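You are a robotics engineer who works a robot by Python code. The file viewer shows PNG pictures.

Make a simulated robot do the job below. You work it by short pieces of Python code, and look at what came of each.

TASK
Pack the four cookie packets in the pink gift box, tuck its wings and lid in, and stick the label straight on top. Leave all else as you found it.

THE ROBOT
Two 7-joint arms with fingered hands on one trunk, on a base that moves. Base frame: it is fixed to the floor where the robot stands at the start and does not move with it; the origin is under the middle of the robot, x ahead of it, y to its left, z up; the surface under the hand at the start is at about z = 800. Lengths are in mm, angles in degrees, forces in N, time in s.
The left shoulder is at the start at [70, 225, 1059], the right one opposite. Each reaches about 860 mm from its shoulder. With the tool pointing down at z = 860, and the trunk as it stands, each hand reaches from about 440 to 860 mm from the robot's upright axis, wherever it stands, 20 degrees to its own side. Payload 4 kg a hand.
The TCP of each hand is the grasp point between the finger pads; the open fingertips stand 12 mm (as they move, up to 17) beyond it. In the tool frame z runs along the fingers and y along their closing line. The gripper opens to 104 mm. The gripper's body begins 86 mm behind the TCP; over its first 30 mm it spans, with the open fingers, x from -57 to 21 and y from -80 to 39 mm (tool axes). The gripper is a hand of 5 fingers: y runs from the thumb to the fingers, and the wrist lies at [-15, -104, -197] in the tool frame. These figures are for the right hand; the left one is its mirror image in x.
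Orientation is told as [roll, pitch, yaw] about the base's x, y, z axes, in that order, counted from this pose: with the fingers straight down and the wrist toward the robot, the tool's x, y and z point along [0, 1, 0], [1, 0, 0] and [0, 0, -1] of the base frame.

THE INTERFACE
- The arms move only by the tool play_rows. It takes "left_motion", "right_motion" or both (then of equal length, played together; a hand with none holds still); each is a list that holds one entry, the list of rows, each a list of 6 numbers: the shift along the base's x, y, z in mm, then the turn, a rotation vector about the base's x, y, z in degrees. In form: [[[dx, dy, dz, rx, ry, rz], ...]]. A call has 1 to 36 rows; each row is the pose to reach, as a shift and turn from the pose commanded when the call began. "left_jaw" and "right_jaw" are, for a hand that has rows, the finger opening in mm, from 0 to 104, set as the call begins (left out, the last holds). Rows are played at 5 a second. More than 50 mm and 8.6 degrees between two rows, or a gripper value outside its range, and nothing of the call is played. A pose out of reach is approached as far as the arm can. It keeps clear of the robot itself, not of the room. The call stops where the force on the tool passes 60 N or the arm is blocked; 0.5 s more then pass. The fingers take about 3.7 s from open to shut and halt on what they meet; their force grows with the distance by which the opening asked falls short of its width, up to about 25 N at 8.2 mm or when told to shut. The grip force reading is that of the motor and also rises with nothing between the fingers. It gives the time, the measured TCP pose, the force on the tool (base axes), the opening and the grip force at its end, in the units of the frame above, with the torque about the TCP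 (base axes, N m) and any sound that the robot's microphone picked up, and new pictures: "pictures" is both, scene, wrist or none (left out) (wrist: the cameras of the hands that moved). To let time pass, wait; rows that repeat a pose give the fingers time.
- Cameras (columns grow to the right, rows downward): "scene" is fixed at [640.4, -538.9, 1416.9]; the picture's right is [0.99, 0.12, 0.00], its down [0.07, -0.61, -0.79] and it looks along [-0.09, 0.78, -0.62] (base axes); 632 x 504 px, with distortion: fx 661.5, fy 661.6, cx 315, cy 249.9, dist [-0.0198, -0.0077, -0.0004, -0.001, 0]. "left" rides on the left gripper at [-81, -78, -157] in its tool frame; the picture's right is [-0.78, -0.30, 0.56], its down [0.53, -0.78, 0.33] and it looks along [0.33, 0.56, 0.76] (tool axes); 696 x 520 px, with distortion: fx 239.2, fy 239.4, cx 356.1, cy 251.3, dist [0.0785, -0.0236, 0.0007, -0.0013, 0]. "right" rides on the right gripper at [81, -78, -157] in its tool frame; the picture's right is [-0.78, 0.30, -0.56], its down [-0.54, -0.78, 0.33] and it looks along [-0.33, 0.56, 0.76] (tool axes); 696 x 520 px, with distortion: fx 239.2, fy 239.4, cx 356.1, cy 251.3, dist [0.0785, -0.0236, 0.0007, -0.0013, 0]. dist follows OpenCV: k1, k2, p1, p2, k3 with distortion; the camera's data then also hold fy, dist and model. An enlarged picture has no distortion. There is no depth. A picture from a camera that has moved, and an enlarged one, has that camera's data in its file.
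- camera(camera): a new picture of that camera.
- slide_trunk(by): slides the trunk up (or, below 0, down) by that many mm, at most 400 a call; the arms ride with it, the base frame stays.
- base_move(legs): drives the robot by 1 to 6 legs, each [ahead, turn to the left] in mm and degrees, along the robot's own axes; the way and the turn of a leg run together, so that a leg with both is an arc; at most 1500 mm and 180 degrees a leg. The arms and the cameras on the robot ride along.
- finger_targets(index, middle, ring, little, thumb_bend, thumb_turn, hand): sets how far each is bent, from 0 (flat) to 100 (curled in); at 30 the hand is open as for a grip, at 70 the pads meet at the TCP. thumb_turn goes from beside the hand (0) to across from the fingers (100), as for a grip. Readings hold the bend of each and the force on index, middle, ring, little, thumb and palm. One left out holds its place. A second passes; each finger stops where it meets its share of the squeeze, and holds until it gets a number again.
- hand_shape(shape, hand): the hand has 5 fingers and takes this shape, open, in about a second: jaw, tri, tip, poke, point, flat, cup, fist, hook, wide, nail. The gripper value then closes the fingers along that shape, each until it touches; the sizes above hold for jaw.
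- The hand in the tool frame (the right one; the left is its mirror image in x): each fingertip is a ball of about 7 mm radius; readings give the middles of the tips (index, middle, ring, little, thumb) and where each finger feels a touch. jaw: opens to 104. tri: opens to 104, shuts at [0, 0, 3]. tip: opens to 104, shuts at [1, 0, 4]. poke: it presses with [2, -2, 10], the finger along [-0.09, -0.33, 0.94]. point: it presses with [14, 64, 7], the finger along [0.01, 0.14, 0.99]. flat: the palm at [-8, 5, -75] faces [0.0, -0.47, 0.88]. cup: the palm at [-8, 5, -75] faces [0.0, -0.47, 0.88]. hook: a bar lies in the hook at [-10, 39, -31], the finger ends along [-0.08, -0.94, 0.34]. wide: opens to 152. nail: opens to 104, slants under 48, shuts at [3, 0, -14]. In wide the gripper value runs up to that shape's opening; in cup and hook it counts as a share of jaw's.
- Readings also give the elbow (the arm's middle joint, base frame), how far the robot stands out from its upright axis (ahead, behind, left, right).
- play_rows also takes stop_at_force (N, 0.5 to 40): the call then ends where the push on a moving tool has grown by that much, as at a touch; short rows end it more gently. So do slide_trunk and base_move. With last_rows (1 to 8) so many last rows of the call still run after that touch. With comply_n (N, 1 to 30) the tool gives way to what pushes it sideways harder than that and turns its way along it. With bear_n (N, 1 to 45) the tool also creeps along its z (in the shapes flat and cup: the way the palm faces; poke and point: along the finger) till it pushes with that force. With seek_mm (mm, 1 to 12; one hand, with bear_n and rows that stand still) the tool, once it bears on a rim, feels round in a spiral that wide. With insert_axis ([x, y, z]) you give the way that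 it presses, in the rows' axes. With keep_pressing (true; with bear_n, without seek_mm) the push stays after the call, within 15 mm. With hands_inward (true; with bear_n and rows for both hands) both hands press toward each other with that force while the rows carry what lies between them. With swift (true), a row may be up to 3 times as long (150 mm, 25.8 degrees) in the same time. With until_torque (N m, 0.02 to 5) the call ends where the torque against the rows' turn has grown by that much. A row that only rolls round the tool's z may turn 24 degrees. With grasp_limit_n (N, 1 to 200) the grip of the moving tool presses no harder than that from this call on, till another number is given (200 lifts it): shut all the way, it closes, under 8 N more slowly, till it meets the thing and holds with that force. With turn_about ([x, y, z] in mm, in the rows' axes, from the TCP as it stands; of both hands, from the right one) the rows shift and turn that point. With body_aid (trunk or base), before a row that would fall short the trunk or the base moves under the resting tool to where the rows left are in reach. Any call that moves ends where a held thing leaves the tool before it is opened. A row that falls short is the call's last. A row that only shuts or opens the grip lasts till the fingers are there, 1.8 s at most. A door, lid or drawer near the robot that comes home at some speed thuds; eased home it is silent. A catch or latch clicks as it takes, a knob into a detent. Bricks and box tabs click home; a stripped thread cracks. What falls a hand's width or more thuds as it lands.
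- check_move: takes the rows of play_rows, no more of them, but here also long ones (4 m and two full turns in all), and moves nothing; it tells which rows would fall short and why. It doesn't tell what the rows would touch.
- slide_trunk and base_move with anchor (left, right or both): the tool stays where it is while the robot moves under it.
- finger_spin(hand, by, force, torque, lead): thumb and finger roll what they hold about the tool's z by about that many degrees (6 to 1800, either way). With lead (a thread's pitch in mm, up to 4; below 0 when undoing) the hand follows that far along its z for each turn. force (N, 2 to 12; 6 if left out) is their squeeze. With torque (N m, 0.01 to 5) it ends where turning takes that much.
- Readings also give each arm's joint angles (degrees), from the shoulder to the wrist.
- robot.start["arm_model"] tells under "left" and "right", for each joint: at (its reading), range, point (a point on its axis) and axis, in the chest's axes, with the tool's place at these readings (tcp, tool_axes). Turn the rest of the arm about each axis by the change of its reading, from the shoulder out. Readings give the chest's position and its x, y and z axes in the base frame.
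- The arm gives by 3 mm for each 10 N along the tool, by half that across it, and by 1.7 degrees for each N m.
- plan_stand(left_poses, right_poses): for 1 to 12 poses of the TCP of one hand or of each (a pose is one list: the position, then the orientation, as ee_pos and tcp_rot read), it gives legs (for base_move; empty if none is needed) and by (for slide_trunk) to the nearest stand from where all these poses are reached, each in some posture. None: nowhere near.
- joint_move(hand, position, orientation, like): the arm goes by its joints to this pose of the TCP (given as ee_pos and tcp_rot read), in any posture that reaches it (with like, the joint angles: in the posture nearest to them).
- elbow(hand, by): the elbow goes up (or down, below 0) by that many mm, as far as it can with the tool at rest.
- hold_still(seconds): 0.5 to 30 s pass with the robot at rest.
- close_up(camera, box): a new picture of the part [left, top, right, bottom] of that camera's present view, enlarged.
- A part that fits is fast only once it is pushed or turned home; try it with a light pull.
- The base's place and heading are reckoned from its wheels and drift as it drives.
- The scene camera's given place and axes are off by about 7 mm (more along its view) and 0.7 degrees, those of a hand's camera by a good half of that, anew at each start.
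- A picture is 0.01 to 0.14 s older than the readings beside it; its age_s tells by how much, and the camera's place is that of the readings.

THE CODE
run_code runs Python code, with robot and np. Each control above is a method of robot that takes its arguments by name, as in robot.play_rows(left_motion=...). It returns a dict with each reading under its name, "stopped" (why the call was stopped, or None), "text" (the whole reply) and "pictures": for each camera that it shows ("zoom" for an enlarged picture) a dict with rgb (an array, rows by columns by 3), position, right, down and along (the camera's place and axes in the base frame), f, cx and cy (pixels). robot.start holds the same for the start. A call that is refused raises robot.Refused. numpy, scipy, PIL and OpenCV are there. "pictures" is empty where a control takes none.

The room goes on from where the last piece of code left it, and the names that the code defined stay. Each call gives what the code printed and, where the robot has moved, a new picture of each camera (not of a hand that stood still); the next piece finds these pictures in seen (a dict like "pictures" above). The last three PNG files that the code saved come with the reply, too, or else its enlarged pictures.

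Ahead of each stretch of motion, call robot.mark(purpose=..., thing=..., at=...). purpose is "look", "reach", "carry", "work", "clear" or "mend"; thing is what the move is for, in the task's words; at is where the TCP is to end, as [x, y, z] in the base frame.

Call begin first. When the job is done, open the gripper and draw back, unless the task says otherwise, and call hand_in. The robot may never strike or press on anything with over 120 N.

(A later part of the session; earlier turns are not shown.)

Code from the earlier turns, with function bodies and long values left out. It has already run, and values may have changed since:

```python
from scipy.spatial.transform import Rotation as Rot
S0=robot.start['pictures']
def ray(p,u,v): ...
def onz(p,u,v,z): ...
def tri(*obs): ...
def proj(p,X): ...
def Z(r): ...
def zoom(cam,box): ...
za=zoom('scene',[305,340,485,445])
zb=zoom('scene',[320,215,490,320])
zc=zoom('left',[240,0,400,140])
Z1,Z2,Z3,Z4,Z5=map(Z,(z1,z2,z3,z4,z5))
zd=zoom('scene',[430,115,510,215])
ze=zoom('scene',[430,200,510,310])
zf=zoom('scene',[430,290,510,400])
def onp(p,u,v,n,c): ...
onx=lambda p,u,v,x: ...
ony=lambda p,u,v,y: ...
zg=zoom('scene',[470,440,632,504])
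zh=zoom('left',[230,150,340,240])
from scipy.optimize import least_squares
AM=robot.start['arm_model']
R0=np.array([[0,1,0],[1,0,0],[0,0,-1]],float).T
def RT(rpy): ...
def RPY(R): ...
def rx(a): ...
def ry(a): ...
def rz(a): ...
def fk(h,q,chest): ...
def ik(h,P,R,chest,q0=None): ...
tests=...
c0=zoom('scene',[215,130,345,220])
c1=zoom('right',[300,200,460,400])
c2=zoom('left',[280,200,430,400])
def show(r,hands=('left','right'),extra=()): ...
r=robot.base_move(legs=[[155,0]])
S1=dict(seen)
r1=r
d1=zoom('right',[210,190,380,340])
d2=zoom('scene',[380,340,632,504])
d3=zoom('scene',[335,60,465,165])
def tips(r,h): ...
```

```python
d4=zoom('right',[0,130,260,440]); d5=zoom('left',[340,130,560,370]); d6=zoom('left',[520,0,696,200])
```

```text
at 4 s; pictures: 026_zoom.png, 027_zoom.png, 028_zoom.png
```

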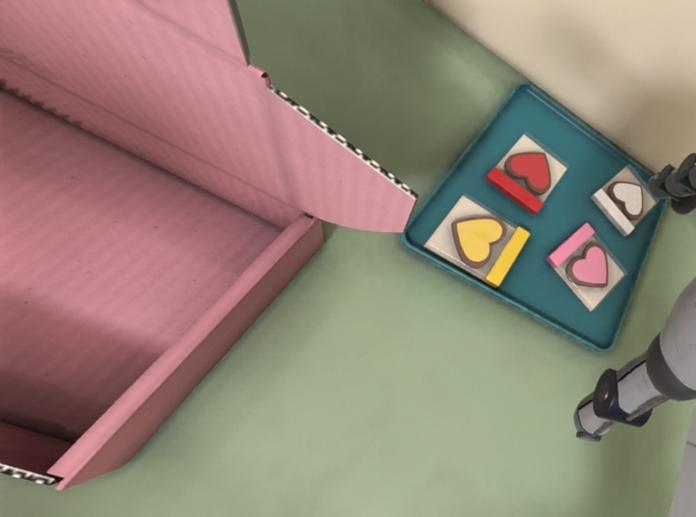

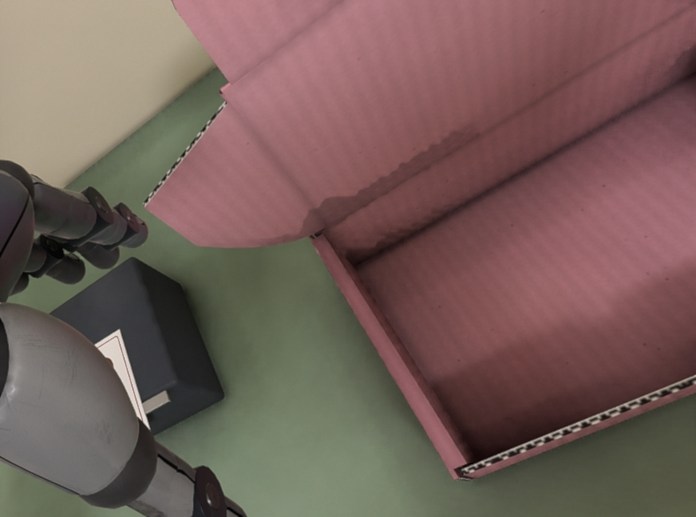

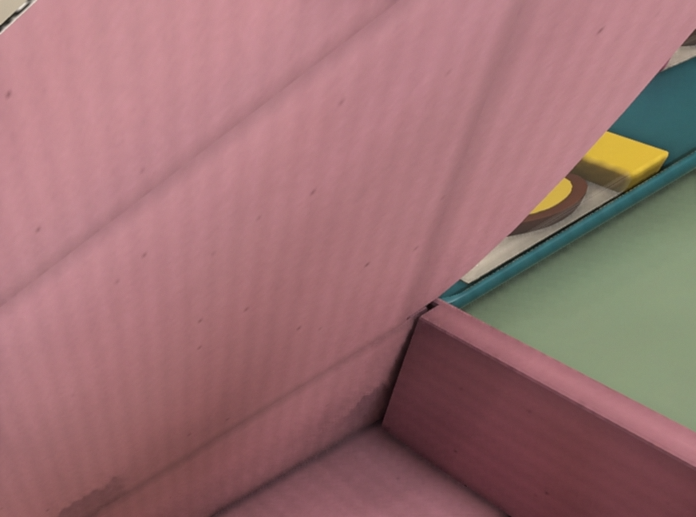

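```python
CAL={'scene':np.zeros(6),'left':np.zeros(6),'right':np.zeros(6)}
def cal(p,cam,c=None,drift=None):
    c=CAL[cam] if c is None else c
    M=np.array([p['right'],p['down'],p['along']],float).T
    q=dict(p);pos=np.array(p['position'])+M@c[:3];M=M@Rot.from_rotvec(np.radians(c[3:])).as_matrix()
    if drift is not None:
        D=rz(drift[2]);pos=D@pos+np.r_[drift[:2],0];M=D@M
    q['position']=pos;q['right'],q['down'],q['along']=M.T
    return q
T0l,T0r,T1l,T1r=tips(robot.start,'left'),tips(robot.start,'right'),tips(r1,'left'),tips(r1,'right')
# (picture, camera, stand of camera, uv, point, stand of point)
known=[(c0,'scene',1,(503,383),T0l[0],0),(c0,'scene',1,(105,350),T0l[4],0),(d3,'scene',1,(498,401),T1l[0],1),(d2,'scene',1,(71,269),T1r[4],1),(d2,'scene',1,(521,386),T1r[3],1)]
known+=[(c1,'right',0,uv,T0r[i],0) for i,uv in [(0,(315,107)),(1,(352,130)),(2,(391,148)),(4,(208,463))]]
known+=[(c2,'left',0,uv,T0l[i],0) for i,uv in [(0,(328,98)),(1,(293,123)),(2,(252,142)),(4,(446,461))]]
s_=lambda p,u,v:(p,'scene',1,(u,v)); r0_=lambda p,u,v:(p,'right',0,(u,v)); r1_=lambda p,u,v:(p,'right',1,(u,v)); l0_=lambda p,u,v:(p,'left',0,(u,v)); l1_=lambda p,u,v:(p,'left',1,(u,v))
PT={'FRt':[s_(za,38,194),r0_(Z4,302,388),l0_(Z5,642,52),r1_(d4,61,488)],
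'FRb':[r0_(Z4,309,446),l0_(Z5,597,172),r1_(d4,126,464)],
'BRt':[s_(za,528,242),r0_(Z4,486,224),r1_(d4,321,219)],
'BRb':[s_(za,505,385),r1_(d4,324,246),r0_(Z4,464,290)],
'FLt':[s_(zb,73,173),l0_(Z5,244,336),l1_(d5,455,477)],
'BLt':[s_(zb,482,202),l0_(zc,476,472),l1_(d5,311,238)],
'LWt':[s_(zd,258,227),l0_(zc,112,302),l1_(d5,145,207)],
'LWl':[l0_(zc,250,443),l1_(d5,196,246)],
'LWc':[l0_(zc,196,39),l1_(d5,228,103)],
'RWt':[s_(zf,314,262),r0_(Z4,649,113),r1_(d1,101,200)],
'RWl':[s_(zf,286,439),r0_(Z4,597,206),r1_(d1,77,266)],
'RWc':[s_(ze,316,388),r1_(d4,268,86)],
'Yc':[s_(zg,54,397),r0_(Z3,185,273),r1_(d1,118,294),l1_(d6,462,278)],
'Yh':[s_(zg,170,430),r0_(Z3,236,247),r1_(d1,184,250)],
'Ph':[r0_(Z3,483,406),r1_(d1,481,370)],
'Rh':[r0_(Z3,367,176),r1_(d1,359,109)],
'Wh':[r0_(Z3,523,265),r1_(d1,552,176)],
'Dc':[s_(Z2,546,282),l0_(zh,366,57),l1_(d5,133,258)],
'Lr':[l0_(zh,314,216),l1_(d5,120,329)],
'Ll':[s_(zd,253,285),l0_(zh,178,341)]}
def ba():
    names=list(PT);X0=np.array([tri(*[(p,*uv) for p,c,s,uv in PT[n]])[0] for n in names])
    def un(x): return {'scene':x[:6],'left':x[6:12],'right':x[12:18]},x[18:21],x[21:].reshape(-1,3)
    def f(x):
        C,dr,X=un(x);res=[]
        def e(p,c,s,uv,P,sig):
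            q=cal(p,c,C[c],dr if s==0 else None);d=np.linalg.norm(P-q['position'])
            return (proj(q,P)[0]-uv)/p['f']*((P-q['position'])@q['along'])/sig
        for p,c,s,uv,P,sp in known:
            if sp==0: P=rz(dr[2])@P+np.r_[dr[:2],0]
            res+=list(e(p,c,s,uv,P,1.0))
        for n,P in zip(names,X):
            for p,c,s,uv in PT[n]: res+=list(e(p,c,s,uv,P,0.7))
        res+=list(C['scene']/[6,6,9,.6,.6,.6])+list(C['left']/[3,3,4,.4,.4,.4])+list(C['right']/[3,3,4,.4,.4,.4])+list(dr/[2,2,.2])
        return np.array(res)
    s=least_squares(f,np.r_[np.zeros(21),X0.ravel()],loss='soft_l1')
    C,dr,X=un(s.x);print('rms',np.sqrt(np.mean(s.fun**2)),np.abs(s.fun).max())
    return C,dr,dict(zip(names,X))
C,DR,XP=ba();CAL.update(C)
with np.printoptions(precision=2): print(C,DR)
for k,v in XP.items(): print(k,v)
```

```text
rms 0.765786736042765 2.895094172704331
{'scene': array([-3.45, -3.74, -4.  ,  0.02, -0.55,  0.61]), 'left': array([-3.5 ,  0.79, -3.69,  0.3 ,  0.4 ,  0.42]), 'right': array([ 1.37,  0.24, -7.96,  0.23, -0.08,  0.13])} [ 0.28 -0.94  0.02]
FRt [572.8 -66.9 873.9]
FRb [573.4 -67.1 803.1]
BRt [721.2 -70.8 876.6]
BRb [721.7 -71.6 810.6]
FLt [577.3 166.7 873.5]
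BLt [724.7 163.5 874.7]
LWt [725.2 212.8 989.5]
LWl [726.5 214.  936.3]
LWc [ 725.9  152.8 1010.6]
RWt [ 718.5 -118.4  990.5]
RWl [ 719.1 -119.   938.2]
RWc [ 720.   -57.  1011.3]
Yc [ 757.1 -128.7  808.9]
Yh [ 784.4 -140.5  815.9]
Ph [ 807.4 -293.7  814.8]
Rh [ 905.3 -176.2  808.7]
Wh [ 940.7 -291.9  812.5]
Dc [794.8 283.4 873.3]
Lr [745.9 312.5 875.6]
Ll [744.4 371.6 877.1]
at 4 s; pictures: none, as the robot has not moved
```

```python
q=cal(d1,'right');q0=cal(Z3,'right',drift=DR)
# header top corners and clear-bag top corners
for n,a,b in [('y head',(354,292),(330,270)),('y head2',(336,277),(309,255)),('y bag',(245,201),(199,189)),('r bag',(333,126),(324,66)),('r bag2',(406,200),(408,133)),('p head',(446,300),(446,247)),('p bag',(517,397),(525,348)),('p card',(458,445),(453,425)),('w bag',(503,222),(529,131)),('w head',(522,325),(540,259)),('tray c',(146,252),(73,275))]:
    print(n,tri((q0,*a),(q,*b)),tri((Z3,*a),(d1,*b)))
top={'yellow':[(123,289),(199,189),(330,270),(266,378)],'red':[(244,151),(324,66),(408,133),(345,226)],'pink':[(366,316),(446,247),(525,348),(457,421)],'white':[(457,193),(529,131),(590,200),(528,271)]}
for k,v in top.items():
    P=np.array([onz(q,*uv,820) for uv in v]);E=P-np.roll(P,1,0);print(k,P[:,:2].round(0).tolist(),P.mean(0),np.linalg.norm(E,axis=1),np.degrees(np.arctan2(E[:,1],E[:,0])))
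print('rim',[onz(q,*uv,818) for uv in [(80,262),(270,18),(90,298),(465,503),(497,490),(596,222)]])
q4=cal(d4,'right');print([onz(q4,*uv,818) for uv in [(535,88),(640,163)]],[onz(q4,*uv,803) for uv in [(428,3),(540,85)]])
```

```text
y head (array([ 812.2, -200.7,  815.7]), [0.4, 0.4]) (array([ 815.5, -203.3,  807.8]), [0.9, 0.9])
y head2 (array([ 813.9, -188.9,  814.4]), [0.2, 0.2]) (array([ 817.3, -191.5,  806.4]), [0.6, 0.6])
y bag (array([ 813.8, -131.7,  815.4]), [0.3, 0.3]) (array([ 817.2, -134.2,  807.3]), [0.2, 0.2])
r bag (array([ 910.1, -147.1,  815.8]), [0.1, 0.1]) (array([ 913.8, -149.7,  807.4]), [0.5, 0.5])
r bag2 (array([ 905.9, -203.2,  814.1]), [0.3, 0.3]) (array([ 909.5, -206. ,  805.9]), [0.1, 0.1])
p head (array([ 858. , -249.6,  814.6]), [0.2, 0.2]) (array([ 861.4, -252.4,  806.7]), [0.2, 0.2])
p bag (array([ 830.8, -312.7,  815.6]), [0.2, 0.2]) (array([ 834.1, -315.6,  808. ]), [0.7, 0.7])
p card (array([ 776.7, -290.9,  809.7]), [1.8, 1.8]) (array([ 779.9, -293.7,  802.2]), [2.3, 2.3])
w bag (array([ 956.1, -266.1,  815.9]), [0.1, 0.1]) (array([ 959.7, -269.1,  807.7]), [0.3, 0.3])
w head (array([ 881.6, -300.6,  818.9]), [0.6, 0.6]) (array([ 885.1, -303.6,  811.1]), [1.0, 1.0])
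tray c (array([ 755.9, -110.2,  806. ]), [0.0, 0.0]) (array([ 759.1, -112.7,  798. ]), [0.4, 0.4])
yellow [[756.0, -130.0], [812.0, -132.0], [810.0, -200.0], [751.0, -198.0]] [ 782.3 -165.   820. ] [69.  55.6 68.9 59.1] [ 85.8  -1.9 -91.3 178.2]
red [[840.0, -138.0], [907.0, -147.0], [902.0, -202.0], [834.0, -196.0]] [ 870.8 -170.9  820. ] [58.6 67.6 55.1 67.7] [ 84.3  -7.5 -95.5 175.5]
pink [[799.0, -226.0], [855.0, -248.0], [829.0, -311.0], [776.0, -290.0]] [ 814.6 -268.6  820. ] [68.  59.8 68.3 57. ] [  69.8  -21.4 -112.6  158.2]
white [[887.0, -241.0], [953.0, -265.0], [937.0, -318.0], [870.0, -297.0]] [ 911.5 -280.   820. ] [58.4 69.8 55.9 70. ] [  73.   -20.  -106.8  162. ]
rim [array([ 758.2, -110.2,  818. ]), array([ 914.4, -112.2,  818. ]), array([ 747.3, -121.4,  818. ]), array([ 743.2, -309.9,  818. ]), array([ 755.7, -323.7,  818. ]), array([ 926.8, -327.8,  818. ])]
[array([ 964.2, -128.5,  818. ]), array([ 966.1, -277.5,  818. ])] [array([985.3,   7.1, 803. ]), array([ 985.5, -130.7,  803. ])]
at 4 s; pictures: none, as the robot has not moved
```

```python
from scipy.interpolate import PchipInterpolator
LAST=r1
CMD={h:(np.array(r1[h+'_ee_pos'],float),RT(r1[h+'_tcp_rot'])) for h in ('left','right')}
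def meas(h,r=None):
    r=r or LAST;return np.array(r[h+'_ee_pos'],float),RT(r[h+'_tcp_rot'])
def sync(*hs):
    for h in hs or ('left','right'): CMD[h]=meas(h)
def plan(way,step=42,astep=7.8,n=None,ease=True):
    # way: {hand:[(P,R),...]} with equally many waypoints; one flowing path through them
    hs=list(way);W={}
    for h in hs:
        P0,Rr=CMD[h]
        W[h]=np.array([np.zeros(6)]+[np.r_[np.array(P,float)-P0,np.degrees(Rot.from_matrix(R@Rr.T).as_rotvec())] for P,R in way[h]])
    seg=np.max([np.maximum(np.linalg.norm(np.diff(W[h][:,:3],axis=0),axis=1)/step,np.linalg.norm(np.diff(W[h][:,3:],axis=0),axis=1)/astep) for h in hs],axis=0)+1e-3
    s=np.r_[0,np.cumsum(seg)];F={h:PchipInterpolator(s,W[h]) for h in hs}
    N=n or max(1,int(np.ceil(s[-1])))
    while True:
        w=np.ones(N)
        if ease and N>=3: w[0]=.55;w[-1]=.35
        if ease and N>=5: w[-2]=.75
        u=np.cumsum(w)/w.sum()*s[-1];rows={h:F[h](u) for h in hs};ok=True
        for h in hs:
            a=np.vstack([np.zeros(6),rows[h]]);Rs=Rot.from_rotvec(np.radians(a[:,3:]))
            if np.linalg.norm(np.diff(a[:,:3],axis=0),axis=1).max()>min(49,step*1.15) or np.degrees((Rs[1:]*Rs[:-1].inv()).magnitude()).max()>min(8.5,astep*1.1): ok=False
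        if ok: return rows
        N+=1
def poses(h,rows):
    P0,Rr=CMD[h];return [(P0+a[:3],Rot.from_rotvec(np.radians(a[3:])).as_matrix()@Rr) for a in rows[h]]
def chk(rows): print(len(list(rows.values())[0]),'rows:',robot.check_move(**{h+'_motion':[np.round(v,2).tolist()] for h,v in rows.items()})['text'])
def play(rows,**kw):
    global LAST
    ends={h:poses(h,rows)[-1] for h in rows}
    r=robot.play_rows(**{h+'_motion':[np.round(v,2).tolist()] for h,v in rows.items()},**kw);LAST=r
    for h in rows:
        CMD[h]=meas(h) if (r['stopped'] or 'bear_n' in kw or 'comply_n' in kw) else ends[h]
    return r
def go(h,way,step=42,astep=7.8,n=None,ease=True,**kw): return play(plan({h:way},step,astep,n,ease),**kw)
def still(h,n=1,**kw): return play({h:np.zeros((n,6))},**kw)
def GR(yaw,lean=0): return rz(yaw)@rx(-lean)@R0
print(GR(90,20)[:,2])
RY=GR(88,20)
rows=plan({'right':[([760,-200,930],GR(62,14)),([783,-167,852],RY)]});chk(rows)
robot.mark(purpose='reach',thing='yellow cookie packet',at=[783,-166,820])
r=robot.hand_shape(shape='tip',hand='right')
r=play(rows,right_jaw=78);show(r,['right'])
e1=zoom('right',[270,200,450,360])
```

```text
[ 0.3 -0.  -0.9]
13 rows: every row is in reach
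right fingertips at the last pose, as now bent (base frame): [[782.0, -108.0, 847.0], [798.0, -108.0, 852.0], [813.0, -108.0, 861.0], [820.0, -111.0, 884.0], [783.0, -226.0, 850.0]]
t 8.3 stopped None
  right ee_pos [783.4, -166.4, 851.5]
  right tcp_rot [-19.8, -0.1, 88.0]
  right wrist_force [-0.8, -0.7, 0.6]
  right gripper_width 79.5
  right finger forces [0.0, 0.0, 0.0, 0.0, 0.1, 0.0]
  right bend [40.0, 93.0, 95.0, 96.0, 39.0, 99.0]
  right fingertips [[-0.2, 46.5, 4.2], [-8.8, -3.8, -47.0], [-24.3, -7.0, -55.5], [-36.2, -8.2, -61.1], [0.5, -47.1, 3.3]]
  right joint angles [46.1, 30.0, -34.8, 79.6, 72.3, -73.8, -70.2]
  right elbow [446.2, -377.2, 969.8]
  | right joints allow a turn about the tool's z of: [130.0, -130.0]
  | robot x, y, heading: [156.4, -0.7, -0.4]
  | chest position: [155.0, 0.8, 1158.0]
at 8 s; pictures: scene, right, 032_zoom.png
```

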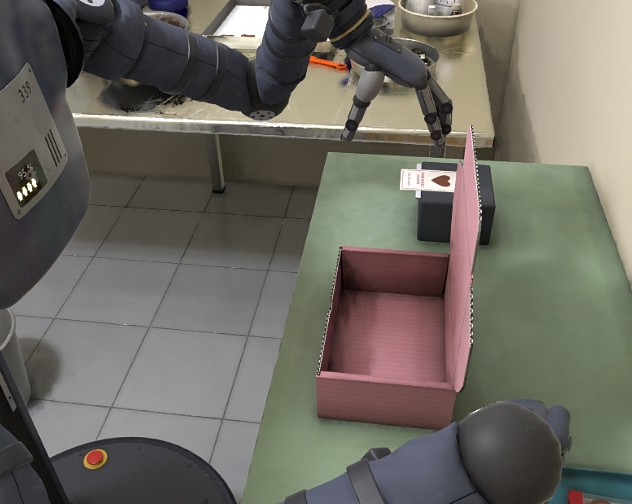

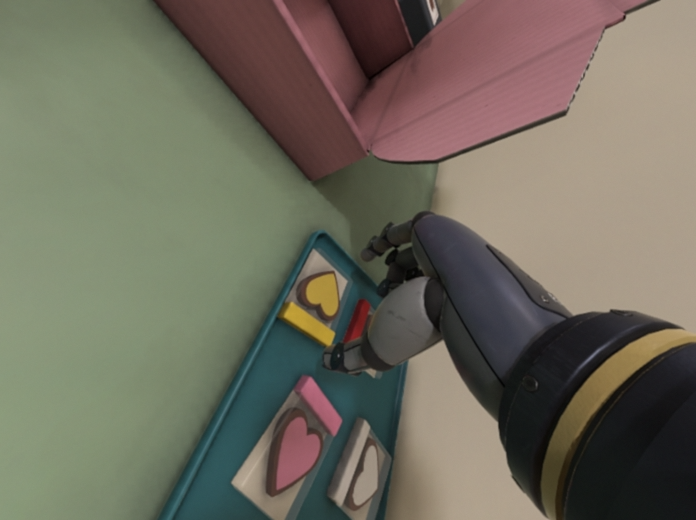

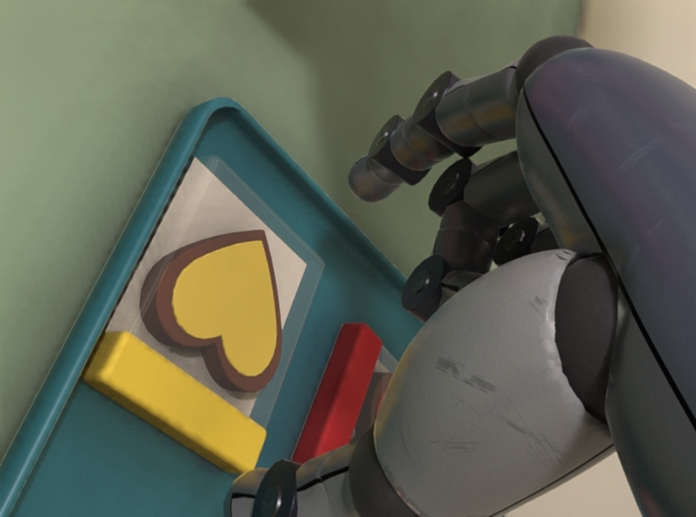

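```python
e2=zoom('right',[215,360,425,520]); e3=zoom('right',[290,0,660,200])
r2=r;T2=tips(r2,'right')
known+=[(e1,'right',1,(372,179),T2[0],1)]
PT['Yc'].append(r1_(e1,196,157));PT['Yh'].append(r1_(e1,263,241))
PT['Ybag']=[s_(zg,275,408),r0_(Z3,245,201),r1_(d1,199,189),r1_(e1,324,264)]
PT['Yc2']=[s_(zg,272,425),r1_(e1,306,264)]
PT['Yhead']=[r0_(Z3,354,292),r1_(d1,330,270),r1_(e1,254,468)]
print(proj(cal(e3,'right'),[XP[k] for k in ('BRt','BRb','RWl','RWt','RWc')]),proj(cal(e2,'right'),[XP['Ph'],XP['Wh']]))
```

```text
[[149.6 345.1]
 [ 44.  396.6]
 [279.6 353.7]
 [515.4 260.1]
 [577.1 114.8]] [[205.2 420.2]
 [531.8 422.7]]
at 8 s; pictures: 034_zoom.png, 035_zoom.png
```

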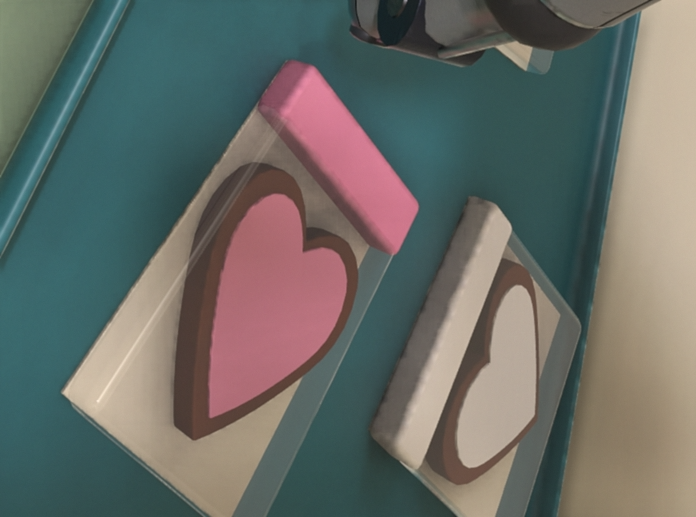

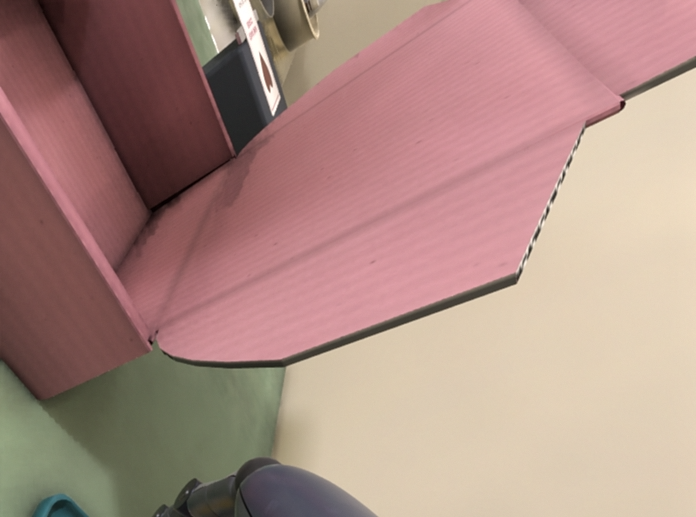

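```python
PT['Ph'].append(r1_(e2,209,417));PT['Wh'].append(r1_(e2,534,412))
PT['BRt'].append(r1_(e3,152,349));PT['BRb'].append(r1_(e3,42,400));PT['RWl'].append(r1_(e3,282,360));PT['RWt'].append(r1_(e3,516,274));PT['RWc'].append(r1_(e3,582,125))
PT['Pc']=[r0_(Z3,458,445),r1_(d1,453,425),r1_(e2,62,392)][1:]
PT['Wbag']=[r0_(Z3,503,222),r1_(d1,529,131),r1_(e2,581,324)]
C,DR,XP=ba();CAL.update(C)
with np.printoptions(precision=2): print(C,DR)
for k,v in XP.items(): print(k,v)
q=cal(d1,'right')
def rect(q,v,z):
    P=np.array([onz(q,*uv,z) for uv in v]);E=P-np.roll(P,1,0);print(P[:,:2].round(0).tolist(),P.mean(0),np.linalg.norm(E,axis=1),np.degrees(np.arctan2(E[:,1],E[:,0])))
zt=XP['Ybag'][2]
for k,v in top.items(): print(k);rect(q,v,zt)
rect(cal(e1,'right'),[(216,156),(324,264),(254,468),(100,380)],zt)
```

```text
rms 0.8021941597443347 4.6769097769560775
{'scene': array([-2.98, -6.29, -6.04, -0.15, -0.59,  0.65]), 'left': array([-3.45,  0.31, -3.4 ,  0.14,  0.36,  0.39]), 'right': array([ 0.61, -1.72, -8.23,  0.06, -0.06, -0.07])} [ 0.01 -1.56  0.05]
FRt [572.7 -66.2 874. ]
FRb [573.1 -66.5 803.2]
BRt [721.8 -69.7 875.6]
BRb [722.1 -70.8 807.6]
FLt [577.3 166.8 873.1]
BLt [724.9 164.  874. ]
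LWt [725.5 213.3 989.1]
LWl [726.8 214.6 935.5]
LWc [ 726.5  153.2 1010. ]
RWt [ 719.4 -117.1  989.9]
RWl [ 719.7 -117.9  937.6]
RWc [ 720.7  -55.9 1011.3]
Yc [ 757.5 -128.1  807.2]
Yh [ 785.3 -139.9  814.6]
Ph [ 807.5 -292.9  814.6]
Rh [ 905.5 -175.3  807.8]
Wh [ 938.7 -289.4  813.7]
Dc [795.2 284.4 872.2]
Lr [745.9 313.3 874.9]
Ll [744.8 372.7 876. ]
Ybag [ 813.6 -130.9  815.1]
Yc2 [ 814.3 -130.4  806.7]
Yhead [ 811.1 -199.2  816.6]
Pc [ 778.2 -293.5  804.9]
Wbag [ 956.9 -265.4  814.9]
yellow
[[758.0, -129.0], [814.0, -131.0], [812.0, -200.0], [753.0, -199.0]] [ 784.1 -164.6  815.1] [69.9 56.3 69.8 59.8] [ 85.9  -1.9 -91.1 178.2]
red
[[842.0, -137.0], [910.0, -146.0], [905.0, -202.0], [837.0, -196.0]] [ 873.6 -170.5  815.1] [59.4 68.3 55.8 68.4] [ 84.5  -7.5 -95.3 175.5]
pink
[[801.0, -226.0], [858.0, -248.0], [831.0, -313.0], [778.0, -291.0]] [ 816.9 -269.7  815.1] [69.  60.6 69.3 57.7] [  69.9  -21.4 -112.4  158.3]
white
[[890.0, -241.0], [957.0, -265.0], [940.0, -320.0], [873.0, -298.0]] [ 915.1 -281.   815.1] [59.2 70.6 56.7 70.8] [  73.2  -19.9 -106.5  162.1]
[[757.0, -129.0], [814.0, -131.0], [813.0, -198.0], [754.0, -199.0]] [ 784.4 -164.4  815.1] [69.8 56.4 67.  59. ] [  86.9   -2.3  -91.  -179.5]
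at 8 s; pictures: none, as the robot has not moved
```

```python
def down_rows(h,P,R,fine=7,df=1.5,step=5):
    P0,Rr=CMD[h];P=np.array(P,float);d=P-P0;rv=np.degrees(Rot.from_matrix(R@Rr.T).as_rotvec())
    H=-d[2];n1=max(1,int(np.ceil((H-fine)/step)));n2=int(np.ceil(fine/df))
    zs=np.r_[np.linspace(0,H-fine,n1+1)[1:],np.linspace(H-fine,H,n2+1)[1:]]
    return {h:np.array([np.r_[d[:2]*min(1,z/(0.6*(H-fine))),-z,rv*min(1,z/(0.6*(H-fine)))] for z in zs])}
r=play(down_rows('right',[783,-166,812],RY,fine=9),right_jaw=75,stop_at_force=2.5);show(r,['right'])
e1=zoom('right',[270,200,450,400])
```

```text
t 11.5 stopped stopped in row 13 (right hand): the force on the tool changed by as much as was asked; the commanded pose now lies on the row's line, as far along as the tool got
  right ee_pos [783.4, -165.9, 816.1]
  right tcp_rot [-19.8, 0.0, 87.9]
  right wrist_force [-0.8, -0.2, 0.6]
  right gripper_width 73.8
  right finger forces [0.3, 0.1, 0.1, 0.0, 0.0, 0.0]
  right bend [41.0, 93.0, 95.0, 96.0, 43.0, 100.0]
  right fingertips [[-0.7, 45.4, 4.0], [-8.8, -3.8, -47.0], [-24.4, -7.2, -55.3], [-36.2, -8.3, -61.0], [0.2, -46.5, 1.9]]
  right joint angles [43.5, 29.0, -35.3, 76.9, 71.5, -70.4, -73.4]
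  right elbow [439.1, -373.5, 956.3]
  | right_touch: [[3.5, 49.0, 10.2], -, -, -, -]
  | right joints allow a turn about the tool's z of: [120.0, -130.0]
  | robot x, y, heading: [156.4, -0.7, -0.4]
  | chest position: [154.8, 0.7, 1157.9]
  | stopped in row 13 (right hand): the force on the tool changed by as much as was asked; the commanded pose now lies on the row's line, as far along as the tool got
at 11 s; pictures: scene, right, 037_zoom.png
```

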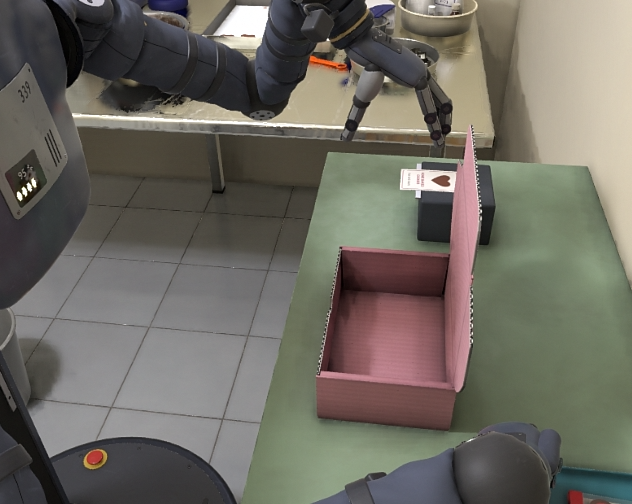

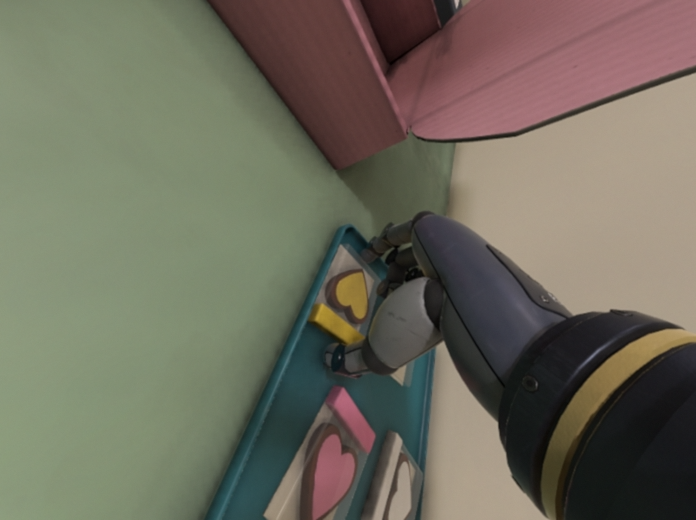

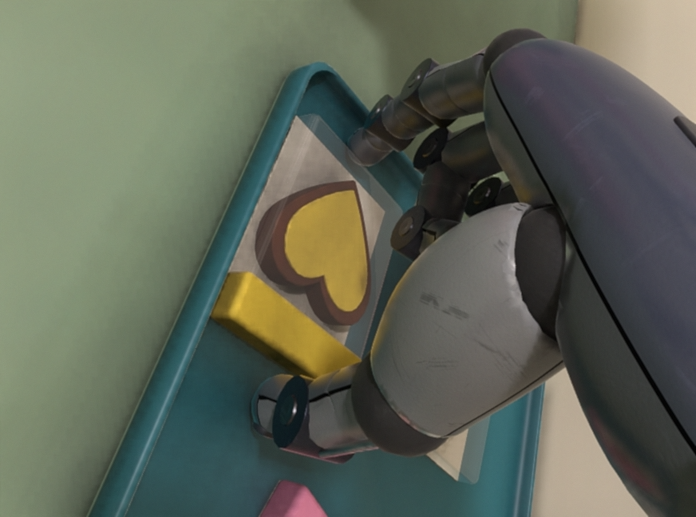

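```python
r=play({'right':np.array([[0,1,0.4,0,0,0]]*4)},right_jaw=0,grasp_limit_n=5);show(r,['right'],['grip_force'])
```

```text
t 12.8 stopped None
  right ee_pos [783.7, -165.5, 816.1]
  right tcp_rot [-19.8, 0.0, 87.9]
  right wrist_force [-1.1, 0.7, 0.3]
  right gripper_width 66.8
  right finger forces [4.6, 0.0, 0.0, 0.0, 5.0, 0.1]
  right bend [44.0, 97.0, 99.0, 100.0, 43.0, 100.0]
  right fingertips [[-0.6, 40.7, 3.8], [-8.6, -2.5, -52.5], [-24.1, -6.8, -60.1], [-36.2, -7.7, -66.4], [0.1, -41.8, 3.0]]
  right joint angles [43.6, 28.9, -35.4, 77.0, 71.4, -70.4, -73.2]
  right elbow [439.9, -373.2, 954.4]
  right grip_force 4.8
  | right_touch: [[-0.4, 35.2, 4.2], -, -, -, [-0.4, -37.0, 3.8]]
  | right joints allow a turn about the tool's z of: [120.0, -130.0]
  | robot x, y, heading: [156.4, -0.7, -0.4]
  | chest position: [154.9, 0.8, 1158.0]
at 13 s; pictures: scene, right
```

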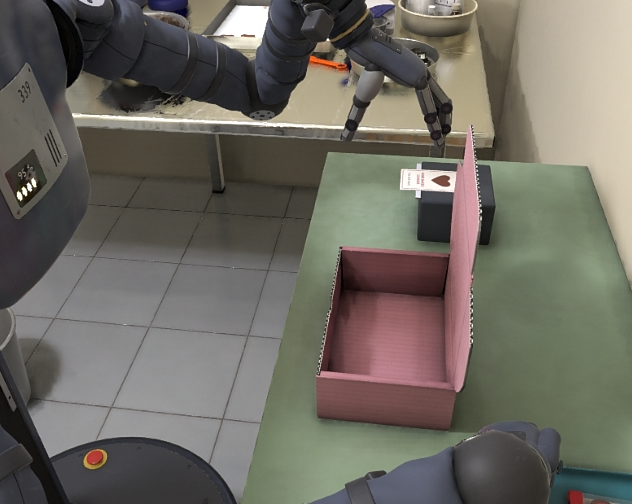

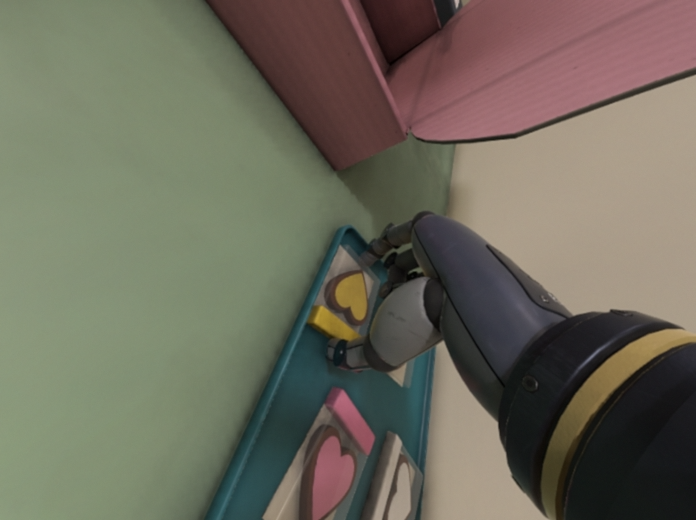

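```python
q=cal(d3,'scene');Pl,Rl=meas('left',r1)
for n,uv,xt in [('iMCP',(415,112),-14),('iPIP',(457,280),-20),('iDIP',(484,361),-17),('itip',(498,401),-7),('mPIP',(535,232),2),('mDIP',(532,331),3),('tCMC',(185,50),-3),('tMCP',(131,196),0),('tIP',(82,313),-9),('mPIPout',(566,215),10)]:
    print(n,(ony(q,*uv,Pl[1]+xt)-Pl)@Rl)
q=cal(d2,'scene');Pr,Rr_=meas('right',r1)
for n,uv,xt in [('lMCP',(425,237),-48),('lPIP',(469,329),-54),('lDIP',(496,370),-52),('rPIP',(526,299),-37),('rMCP',(452,185),-29),('tIP',(104,236),-9),('tMCP',(147,138),0)]:
    print(n,(ony(q,*uv,Pr[1]+xt)-Pr)@Rr_)
q=cal(S1['scene'],'scene')
for n,uv,xt in [('wrist',(352,194),-15),('wristedge',(286,194),-15),('ring',(425,285),-15),('ringedge',(470,250),-15),('back',(530,305),-15)]:
    print(n,(ony(q,*uv,Pr[1]+xt)-Pr)@Rr_)
q=cal(S0['scene'],'scene');Pr,Rr_=meas('right',robot.start)
for n,uv,xt in [('cam',(191,248),83),('cam1',(173,243),83),('cam2',(208,250),83),('cam3',(193,231),83),('stalk',(185,310),25)]:
    print(n,(ony(q,*uv,Pr[1]+xt)-Pr)@Rr_)
```

```text
iMCP [-13.9  29.5 -80.3]
iPIP [-19.9  43.6 -38. ]
iDIP [-16.9  52.8 -13.8]
itip [-6.9 58.3  3.2]
mPIP [  2.1  63.5 -41.5]
mDIP [  3.1  65.8 -12.6]
tCMC [ -3.  -28.5 -89.7]
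tMCP [ -0.1 -41.1 -48.1]
tIP [ -9.1 -52.6 -18.4]
mPIPout [ 10.1  71.6 -42.7]
lMCP [-48.   20.  -82.1]
lPIP [-54.   34.8 -56.1]
lDIP [-52.   45.7 -37.9]
rPIP [-37.   53.6 -48.3]
rMCP [-29.   29.8 -80.3]
tIP [ -9.  -52.  -25.3]
tMCP [ -0.  -42.7 -57.6]
wrist [ -15.  -104.3 -199.4]
wristedge [ -15.  -140.9 -197.1]
ring [ -15.   -59.4 -137.2]
ringedge [ -15.   -36.5 -165.7]
back [ -15.     3.9 -126.8]
cam [  83.   -84.  -175.1]
cam1 [  83.   -98.2 -179.1]
cam2 [  83.   -70.1 -174.1]
cam3 [  83.   -80.  -192.3]
stalk [  25.   -74.4 -162.7]
at 13 s; pictures: none, as the robot has not moved
```

```python
from scipy.optimize import brentq
MCP=np.array([[14,30,-80],[-8,33,-80],[-29,29,-82],[-48,20,-85]],float);LEN=[(45,26,18),(49,29,18),(45,27,18),(36,22,18)]
def chain(i,tip):
    m=MCP[i];d=tip-m;D=np.linalg.norm(d);a,b,c=LEN[i]
    def pts(t): return np.cumsum([[a,0],[b*np.cos(t),b*np.sin(t)],[c*np.cos(1.7*t),c*np.sin(1.7*t)]],0)
    f=lambda t:np.linalg.norm(pts(t)[-1])-D
    t=0 if f(0)<=0 else (1.9 if f(1.9)>0 else brentq(f,0,1.9))
    p=pts(t);an=np.arctan2(p[-1,1],p[-1,0]);p=p@np.array([[np.cos(an),-np.sin(an)],[np.sin(an),np.cos(an)]])
    e1=d/D;e2=np.cross([1,0,0],e1);e2/=np.linalg.norm(e2)
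    return [m]+[m+x*e1+y*e2 for x,y in p[:2]]+[tip]
def hand_spheres(h,T):
    T=np.array(T,float).copy()
    if h=='left': T[:,0]*=-1
    S=[];N=[]
    def cap(a,b,ra,rb,n):
        k=max(2,int(np.linalg.norm(np.array(a)-b)/(0.7*min(ra,rb)))+1)
        for t in np.linspace(0,1,k): S.append(np.r_[np.array(a)*(1-t)+np.array(b)*t,ra*(1-t)+rb*t]);N.append(n)
    for i,n in enumerate(['index','middle','ring','little']):
        c=chain(i,T[i]);cap(c[0],c[1],10,8.5,n+'P');cap(c[1],c[2],8.5,7.5,n+'M');cap(c[2],c[3],7.5,7,n+'D');cap(MCP[i]+[0,-4,-4],[MCP[i][0]*.7-5,-40,-122],12,16,'palm')
    cm=np.array([3,-28,-92.]);d=T[4]-cm;D=np.linalg.norm(d);o=-np.cross([1,0,0],d/D)*-1;bl=np.sqrt(max(0,50**2-(D/2)**2))*.6
    mc=cm+.42*d+o*bl;ip=cm+.76*d+o*bl*.8
    cap(cm,mc,15,12,'thumbP');cap(mc,ip,10,9,'thumbM');cap(ip,T[4],9,7.7,'thumbD')
    cap([-15,-62,-141],[-15,-104,-197],36,38,'wrist');cap([25,-74,-163],[83,-84,-172],8,8,'stalk');S.append(np.array([85,-85,-170,25]));N.append('camera')
    S=np.array(S)
    if h=='left': S[:,0]*=-1
    return S,N
def poly_dist(P,V):
    V=np.array(V,float);n=np.cross(V[1]-V[0],V[2]-V[0]);n/=np.linalg.norm(n);dn=(P-V[0])@n;ins=np.ones(len(P),bool);de=np.full(len(P),1e9)
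    for a,b in zip(V,np.roll(V,-1,0)):
        e=b-a;ins&=(np.cross(e,P-a)@n)>=0;t=np.clip((P-a)@e/(e@e),0,1);de=np.minimum(de,np.linalg.norm(P-a-t[:,None]*e,axis=1))
    return np.where(ins,np.abs(dn),de)
BOX=dict(o=np.array([723.0,48.0,873.5]),yaw=-1.0)   # middle of the hinge line
def bw(p): return BOX['o']+np.array(p,float)@rz(BOX['yaw']).T
WING=[(0,0),(6,17),(16,31),(33,45),(63,62),(116,61),(137,0)]
def lidax(al): a=np.radians(al);return np.array([-np.cos(a),0,np.sin(a)]),np.array([-np.sin(a),0,-np.cos(a)])   # along, inward normal
LL,FL=143.5,60
def panels(al=90,wl=0,wr=0,fl=0):
    Pn={};D=148;W=116.5;H=69
    Pn['front']=[[-D+1,-W,0],[-D+1,W,0],[-D+1,W,-H],[-D+1,-W,-H]];Pn['back']=[[0,-W,0],[0,W,0],[0,W,-H],[0,-W,-H]]
    for n,y in [('Lo',W-1),('Li',W-9),('Ro',-W+1),('Ri',-W+9)]: Pn[n]=[[0,y,0],[-D,y,0],[-D,y,-H],[0,y,-H]]
    a,nn=lidax(al);Y=np.array([0,1,0.])
    Pn['lid']=[-104.5*Y,104.5*Y,104.5*Y+LL*a,-104.5*Y+LL*a]
    for n,s,w in [('wingL',1,wl),('wingR',-1,wr)]:
        e=s*Y*np.cos(np.radians(w))+nn*np.sin(np.radians(w));Pn[n]=[s*104.5*Y+u*a+v*e for u,v in WING]
    f=a*np.cos(np.radians(fl))+nn*np.sin(np.radians(fl))
    Pn['flap']=[LL*a+y*Y+v*f for y,v in [(-100,0),(100,0),(100,40),(80,FL),(-80,FL),(-100,40)]]
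    return {k:bw(v) for k,v in Pn.items()}
def clear(h,P,R,T,Pn,q0=None,arm=True,skip=()):
    S,N=hand_spheres(h,T);C_=P+S[:,:3]@R.T;rad=S[:,3];N=list(N);q=None
    if arm:
        ch=np.array(LAST['chest position']);q,e,el=ik(h,P,R,ch,LAST[h+'_joint angles'] if q0 is None else q0);w=fk(h,q,ch)[2][5]
        t=np.linspace(0,1,12)[:,None];C_=np.vstack([C_,el*(1-t)+w*t]);rad=np.r_[rad,np.linspace(55,38,12)];N+=['forearm']*12
    out={}
    for k,V in Pn.items():
        d=poly_dist(C_,V)-rad-1.3
        for j,n in enumerate(N):
            if (k,n) in skip: d[j]=1e3
        i=d.argmin();out[k]=(round(d[i],1),N[i])
    d=C_[:,2]-rad-802;out['table']=(round(d.min(),1),N[d.argmin()]);d=983-C_[:,0]-rad;out['wall']=(round(d.min(),1),N[d.argmin()])
    return out,q
def sweep(h,rows,Pn=None,T=None,k=3):
    q=None
    for P,R in poses(h,rows):
        o,q=clear(h,P,R,LAST[h+'_fingertips'] if T is None else T,Pn or panels(),q)
        print(P,[(a,float(b[0]),b[1]) for a,b in sorted(o.items(),key=lambda x:x[1][0])[:k]])
RB=GR(89,20)
rows=plan({'right':[([783,-170,845],RY),([745,-192,890],RY),([680,-175,912],RB),([655,-90,915],RB),([662,20,912],RB),([678,88,880],RB),([681,93,835],RB)]},step=40)
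sweep('right',rows);chk(rows)
```

```text
[ 783.2 -168.3  837.9] [('wingR', 25.2, 'palm'), ('table', 25.3, 'thumbD'), ('back', 58.8, 'indexP')]
[ 770.3 -182.2  869.8] [('wingR', 22.1, 'indexP'), ('table', 57.3, 'thumbD'), ('back', 69.8, 'indexM')]
[ 740.5 -191.8  892.5] [('wingR', 18.3, 'indexP'), ('back', 75.5, 'indexM'), ('Ro', 76.4, 'indexM')]
[ 700.9 -184.4  907. ] [('wingR', 27.1, 'indexM'), ('Ro', 74.0, 'indexD'), ('back', 74.6, 'indexD')]
[ 675.  -169.1  912.7] [('wingR', 28.1, 'littleP'), ('Ro', 63.1, 'indexD'), ('Ri', 70.1, 'indexD')]
[ 661.  -133.2  914.4] [('wingR', 27.0, 'littleP'), ('Ro', 37.4, 'indexD'), ('Ri', 42.4, 'indexD')]
[655.  -90.7 915. ] [('Ri', 30.7, 'indexD'), ('Ro', 33.2, 'indexD'), ('wingR', 33.8, 'littleP')]
[656.  -52.4 914.6] [('lid', 33.4, 'littleP'), ('flap', 37.3, 'palm'), ('Ro', 38.4, 'thumbD')]
[658.7 -13.6 913.6] [('Ri', 28.3, 'thumbD'), ('Ro', 29.8, 'thumbD'), ('lid', 31.4, 'littleP')]
[662.4  23.6 911.7] [('lid', 28.4, 'littleP'), ('flap', 32.5, 'palm'), ('Ri', 44.5, 'thumbD')]
[671.   64.8 899.7] [('lid', 20.5, 'littleP'), ('flap', 28.1, 'palm'), ('back', 47.1, 'indexD')]
[678.3  88.6 877.8] [('lid', 13.6, 'littleP'), ('Li', 17.3, 'indexD'), ('Lo', 24.7, 'indexD')]
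[680.6  92.5 850.8] [('Li', 8.2, 'indexM'), ('lid', 11.4, 'littleP'), ('Lo', 16.2, 'indexM')]
[681.  93. 835.] [('Li', 6.9, 'indexP'), ('lid', 11.0, 'littleP'), ('Lo', 14.9, 'indexP')]
14 rows: every row is in reach
right fingertips at the last pose, as now bent (base frame): [[684.0, 133.0, 831.0], [672.0, 90.0, 887.0], [683.0, 86.0, 900.0], [692.0, 85.0, 910.0], [682.0, 51.0, 832.0]]
at 13 s; pictures: scene
```

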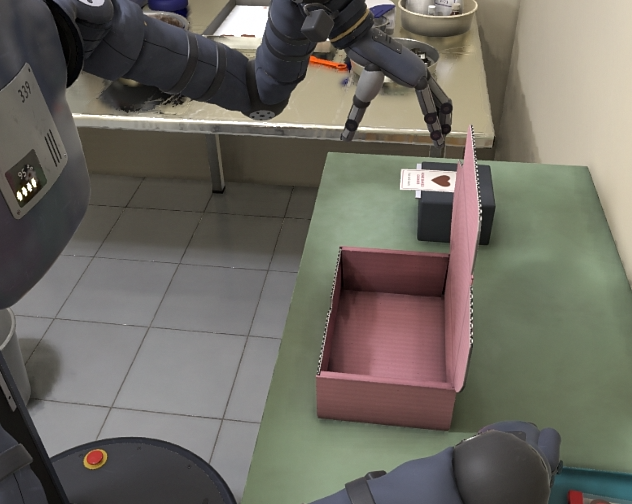

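```python
robot.mark(purpose='carry',thing='yellow cookie packet',at=[681,93,816])
rows=plan({'right':[([783,-170,845],RY),([745,-192,890],RY),([680,-175,912],RB),([655,-90,915],RB),([662,20,912],RB),([678,88,880],RB),([681,93,826],RB)]},step=40)
r=play(rows);show(r,['right'])
if not r['stopped']:
    r=play({'right':np.array([[0,0,-z,0,0,0] for z in (3,6,7.5,9,10.5,12,13.5)])},stop_at_force=2.5);show(r,['right'])
```

```text
t 16.0 stopped None
  right ee_pos [679.4, 93.2, 824.7]
  right tcp_rot [-20.2, 0.1, 89.1]
  right wrist_force [0.3, 0.0, -0.3]
  right gripper_width 66.7
  right finger forces [4.7, 0.0, 0.0, 0.1, 4.8, 0.0]
  right bend [44.0, 100.0, 100.0, 100.0, 43.0, 100.0]
  right fingertips [[-0.6, 40.7, 3.8], [-9.0, -2.9, -56.7], [-25.0, -4.9, -64.4], [-37.1, -5.8, -69.0], [-0.7, -40.7, 3.3]]
  right joint angles [43.6, 8.8, -54.8, 91.6, 45.4, -67.8, -37.0]
  right elbow [459.0, -257.6, 925.6]
  | right_touch: [[-0.3, 34.4, 5.0], -, -, -, [-0.9, -36.5, 2.4]]
  | right joints allow a turn about the tool's z of: [70.0, -120.0]
  | robot x, y, heading: [156.4, -0.7, -0.4]
  | chest position: [154.9, 0.9, 1158.0]
t 18.1 stopped stopped in row 7 (right hand): the force on the tool changed by as much as was asked; the commanded pose now lies on the row's line, as far along as the tool got
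  right ee_pos [681.3, 93.4, 814.6]
  right tcp_rot [-20.2, 0.1, 89.3]
  right wrist_force [-0.1, -0.1, -0.1]
  right gripper_width 66.2
  right finger forces [5.6, 0.1, 0.0, 0.1, 5.2, 0.1]
  right bend [44.0, 100.0, 100.0, 100.0, 43.0, 100.0]
  right fingertips [[-0.6, 40.7, 3.8], [-9.0, -2.9, -56.7], [-25.0, -4.9, -64.4], [-37.1, -5.8, -69.0], [-0.7, -40.7, 3.3]]
  right joint angles [43.0, 8.7, -55.2, 90.3, 45.2, -66.4, -37.9]
  right elbow [456.7, -257.8, 926.3]
  | right_touch: [[-0.7, 36.0, 3.9], -, -, -, [-0.2, -36.8, 4.0]]
  | right joints allow a turn about the tool's z of: [70.0, -120.0]
  | robot x, y, heading: [156.4, -0.7, -0.4]
  | chest position: [154.8, 0.8, 1157.9]
  | stopped in row 7 (right hand): the force on the tool changed by as much as was asked; the commanded pose now lies on the row's line, as far along as the tool got
at 18 s; pictures: scene, right
```

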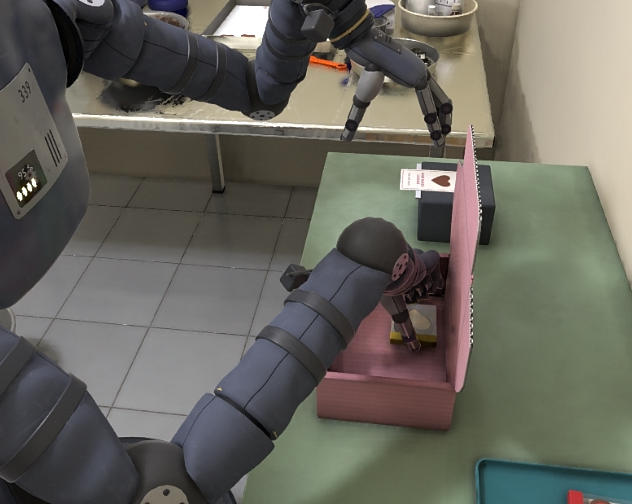

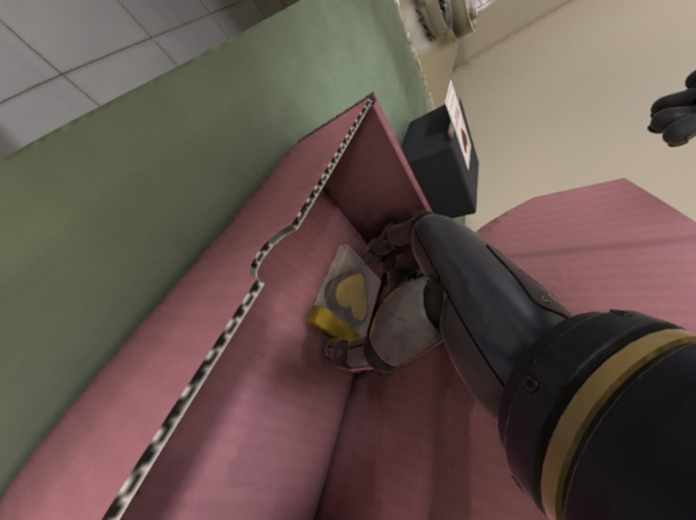

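```python
f1=zoom('right',[355,70,505,225]); f2=zoom('right',[200,80,420,330])
RP=GR(68.5,20)
robot.mark(purpose='clear',thing='yellow cookie packet',at=[678,88,880])
r=still('right',2,right_jaw=75);show(r,['right'])
rows=plan({'right':[([680,92,850],RB),([668,60,900],RB),([657,-60,910],GR(86,20)),([678,-175,905],GR(80,20)),([765,-252,880],GR(72,20)),([816,-270,842],RP)]},step=42)
sweep('right',rows)
```

```text
t 19.6 stopped None
  right ee_pos [681.4, 93.5, 814.3]
  right tcp_rot [-20.2, 0.1, 89.3]
  right wrist_force [0.8, 0.2, 0.0]
  right gripper_width 74.1
  right finger forces [0.0, 0.0, 0.1, 0.0, 0.0, 0.1]
  right bend [41.0, 96.0, 98.0, 99.0, 41.0, 100.0]
  right fingertips [[-0.4, 44.3, 4.0], [-9.1, -4.1, -51.2], [-25.0, -6.0, -59.3], [-36.2, -8.0, -66.8], [-1.0, -44.7, 2.4]]
  right joint angles [43.0, 8.7, -55.2, 90.3, 45.1, -66.4, -37.9]
  right elbow [456.7, -257.8, 926.3]
  | right joints allow a turn about the tool's z of: [70.0, -120.0]
  | robot x, y, heading: [156.4, -0.7, -0.4]
  | chest position: [154.9, 0.9, 1158.0]
[680.7  92.8 837.8] [('Li', 6.6, 'indexP'), ('lid', 11.4, 'littleP'), ('Lo', 14.6, 'indexP')]
[675.1  81.8 878.5] [('lid', 16.7, 'littleP'), ('Li', 21.2, 'indexD'), ('Lo', 28.9, 'indexD')]
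[666.9  53.9 901.4] [('lid', 24.4, 'littleP'), ('flap', 31.1, 'palm'), ('back', 51.3, 'indexD')]
[661.7  16.4 906.5] [('lid', 28.7, 'littleP'), ('flap', 33.7, 'palm'), ('Ri', 34.3, 'thumbD')]
[658.  -28.1 909.4] [('Ro', 25.6, 'thumbD'), ('Ri', 27.9, 'thumbD'), ('lid', 31.2, 'littleP')]
[657.2 -70.7 909.9] [('lid', 30.7, 'littleP'), ('wingR', 30.9, 'littleP'), ('flap', 35.5, 'palm')]
[ 662.  -113.5  908.8] [('Ro', 23.6, 'indexD'), ('wingR', 24.5, 'littleP'), ('Ri', 25.3, 'indexD')]
[ 671.3 -154.2  906.6] [('wingR', 20.8, 'littleP'), ('Ro', 44.6, 'indexD'), ('Ri', 51.4, 'indexD')]
[ 684.7 -188.1  903.4] [('wingR', 35.0, 'indexM'), ('Ro', 73.9, 'indexD'), ('back', 76.6, 'indexD')]
[ 713.2 -218.5  896.6] [('wingR', 42.2, 'indexP'), ('table', 84.0, 'indexD'), ('back', 98.8, 'indexM')]
[ 748.8 -243.3  886.2] [('wingR', 68.7, 'indexP'), ('table', 73.5, 'indexD'), ('back', 124.3, 'indexM')]
[ 780.9 -259.3  871. ] [('table', 58.4, 'indexD'), ('wingR', 93.1, 'indexP'), ('back', 144.5, 'indexP')]
[ 804.8 -267.5  852. ] [('table', 39.4, 'indexD'), ('wingR', 109.9, 'palm'), ('wall', 141.8, 'littleP')]
[ 816. -270.  842.] [('table', 29.4, 'indexD'), ('wingR', 118.5, 'palm'), ('wall', 130.4, 'littleP')]
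at 20 s; pictures: scene, right, 046_zoom.png, 047_zoom.png
```

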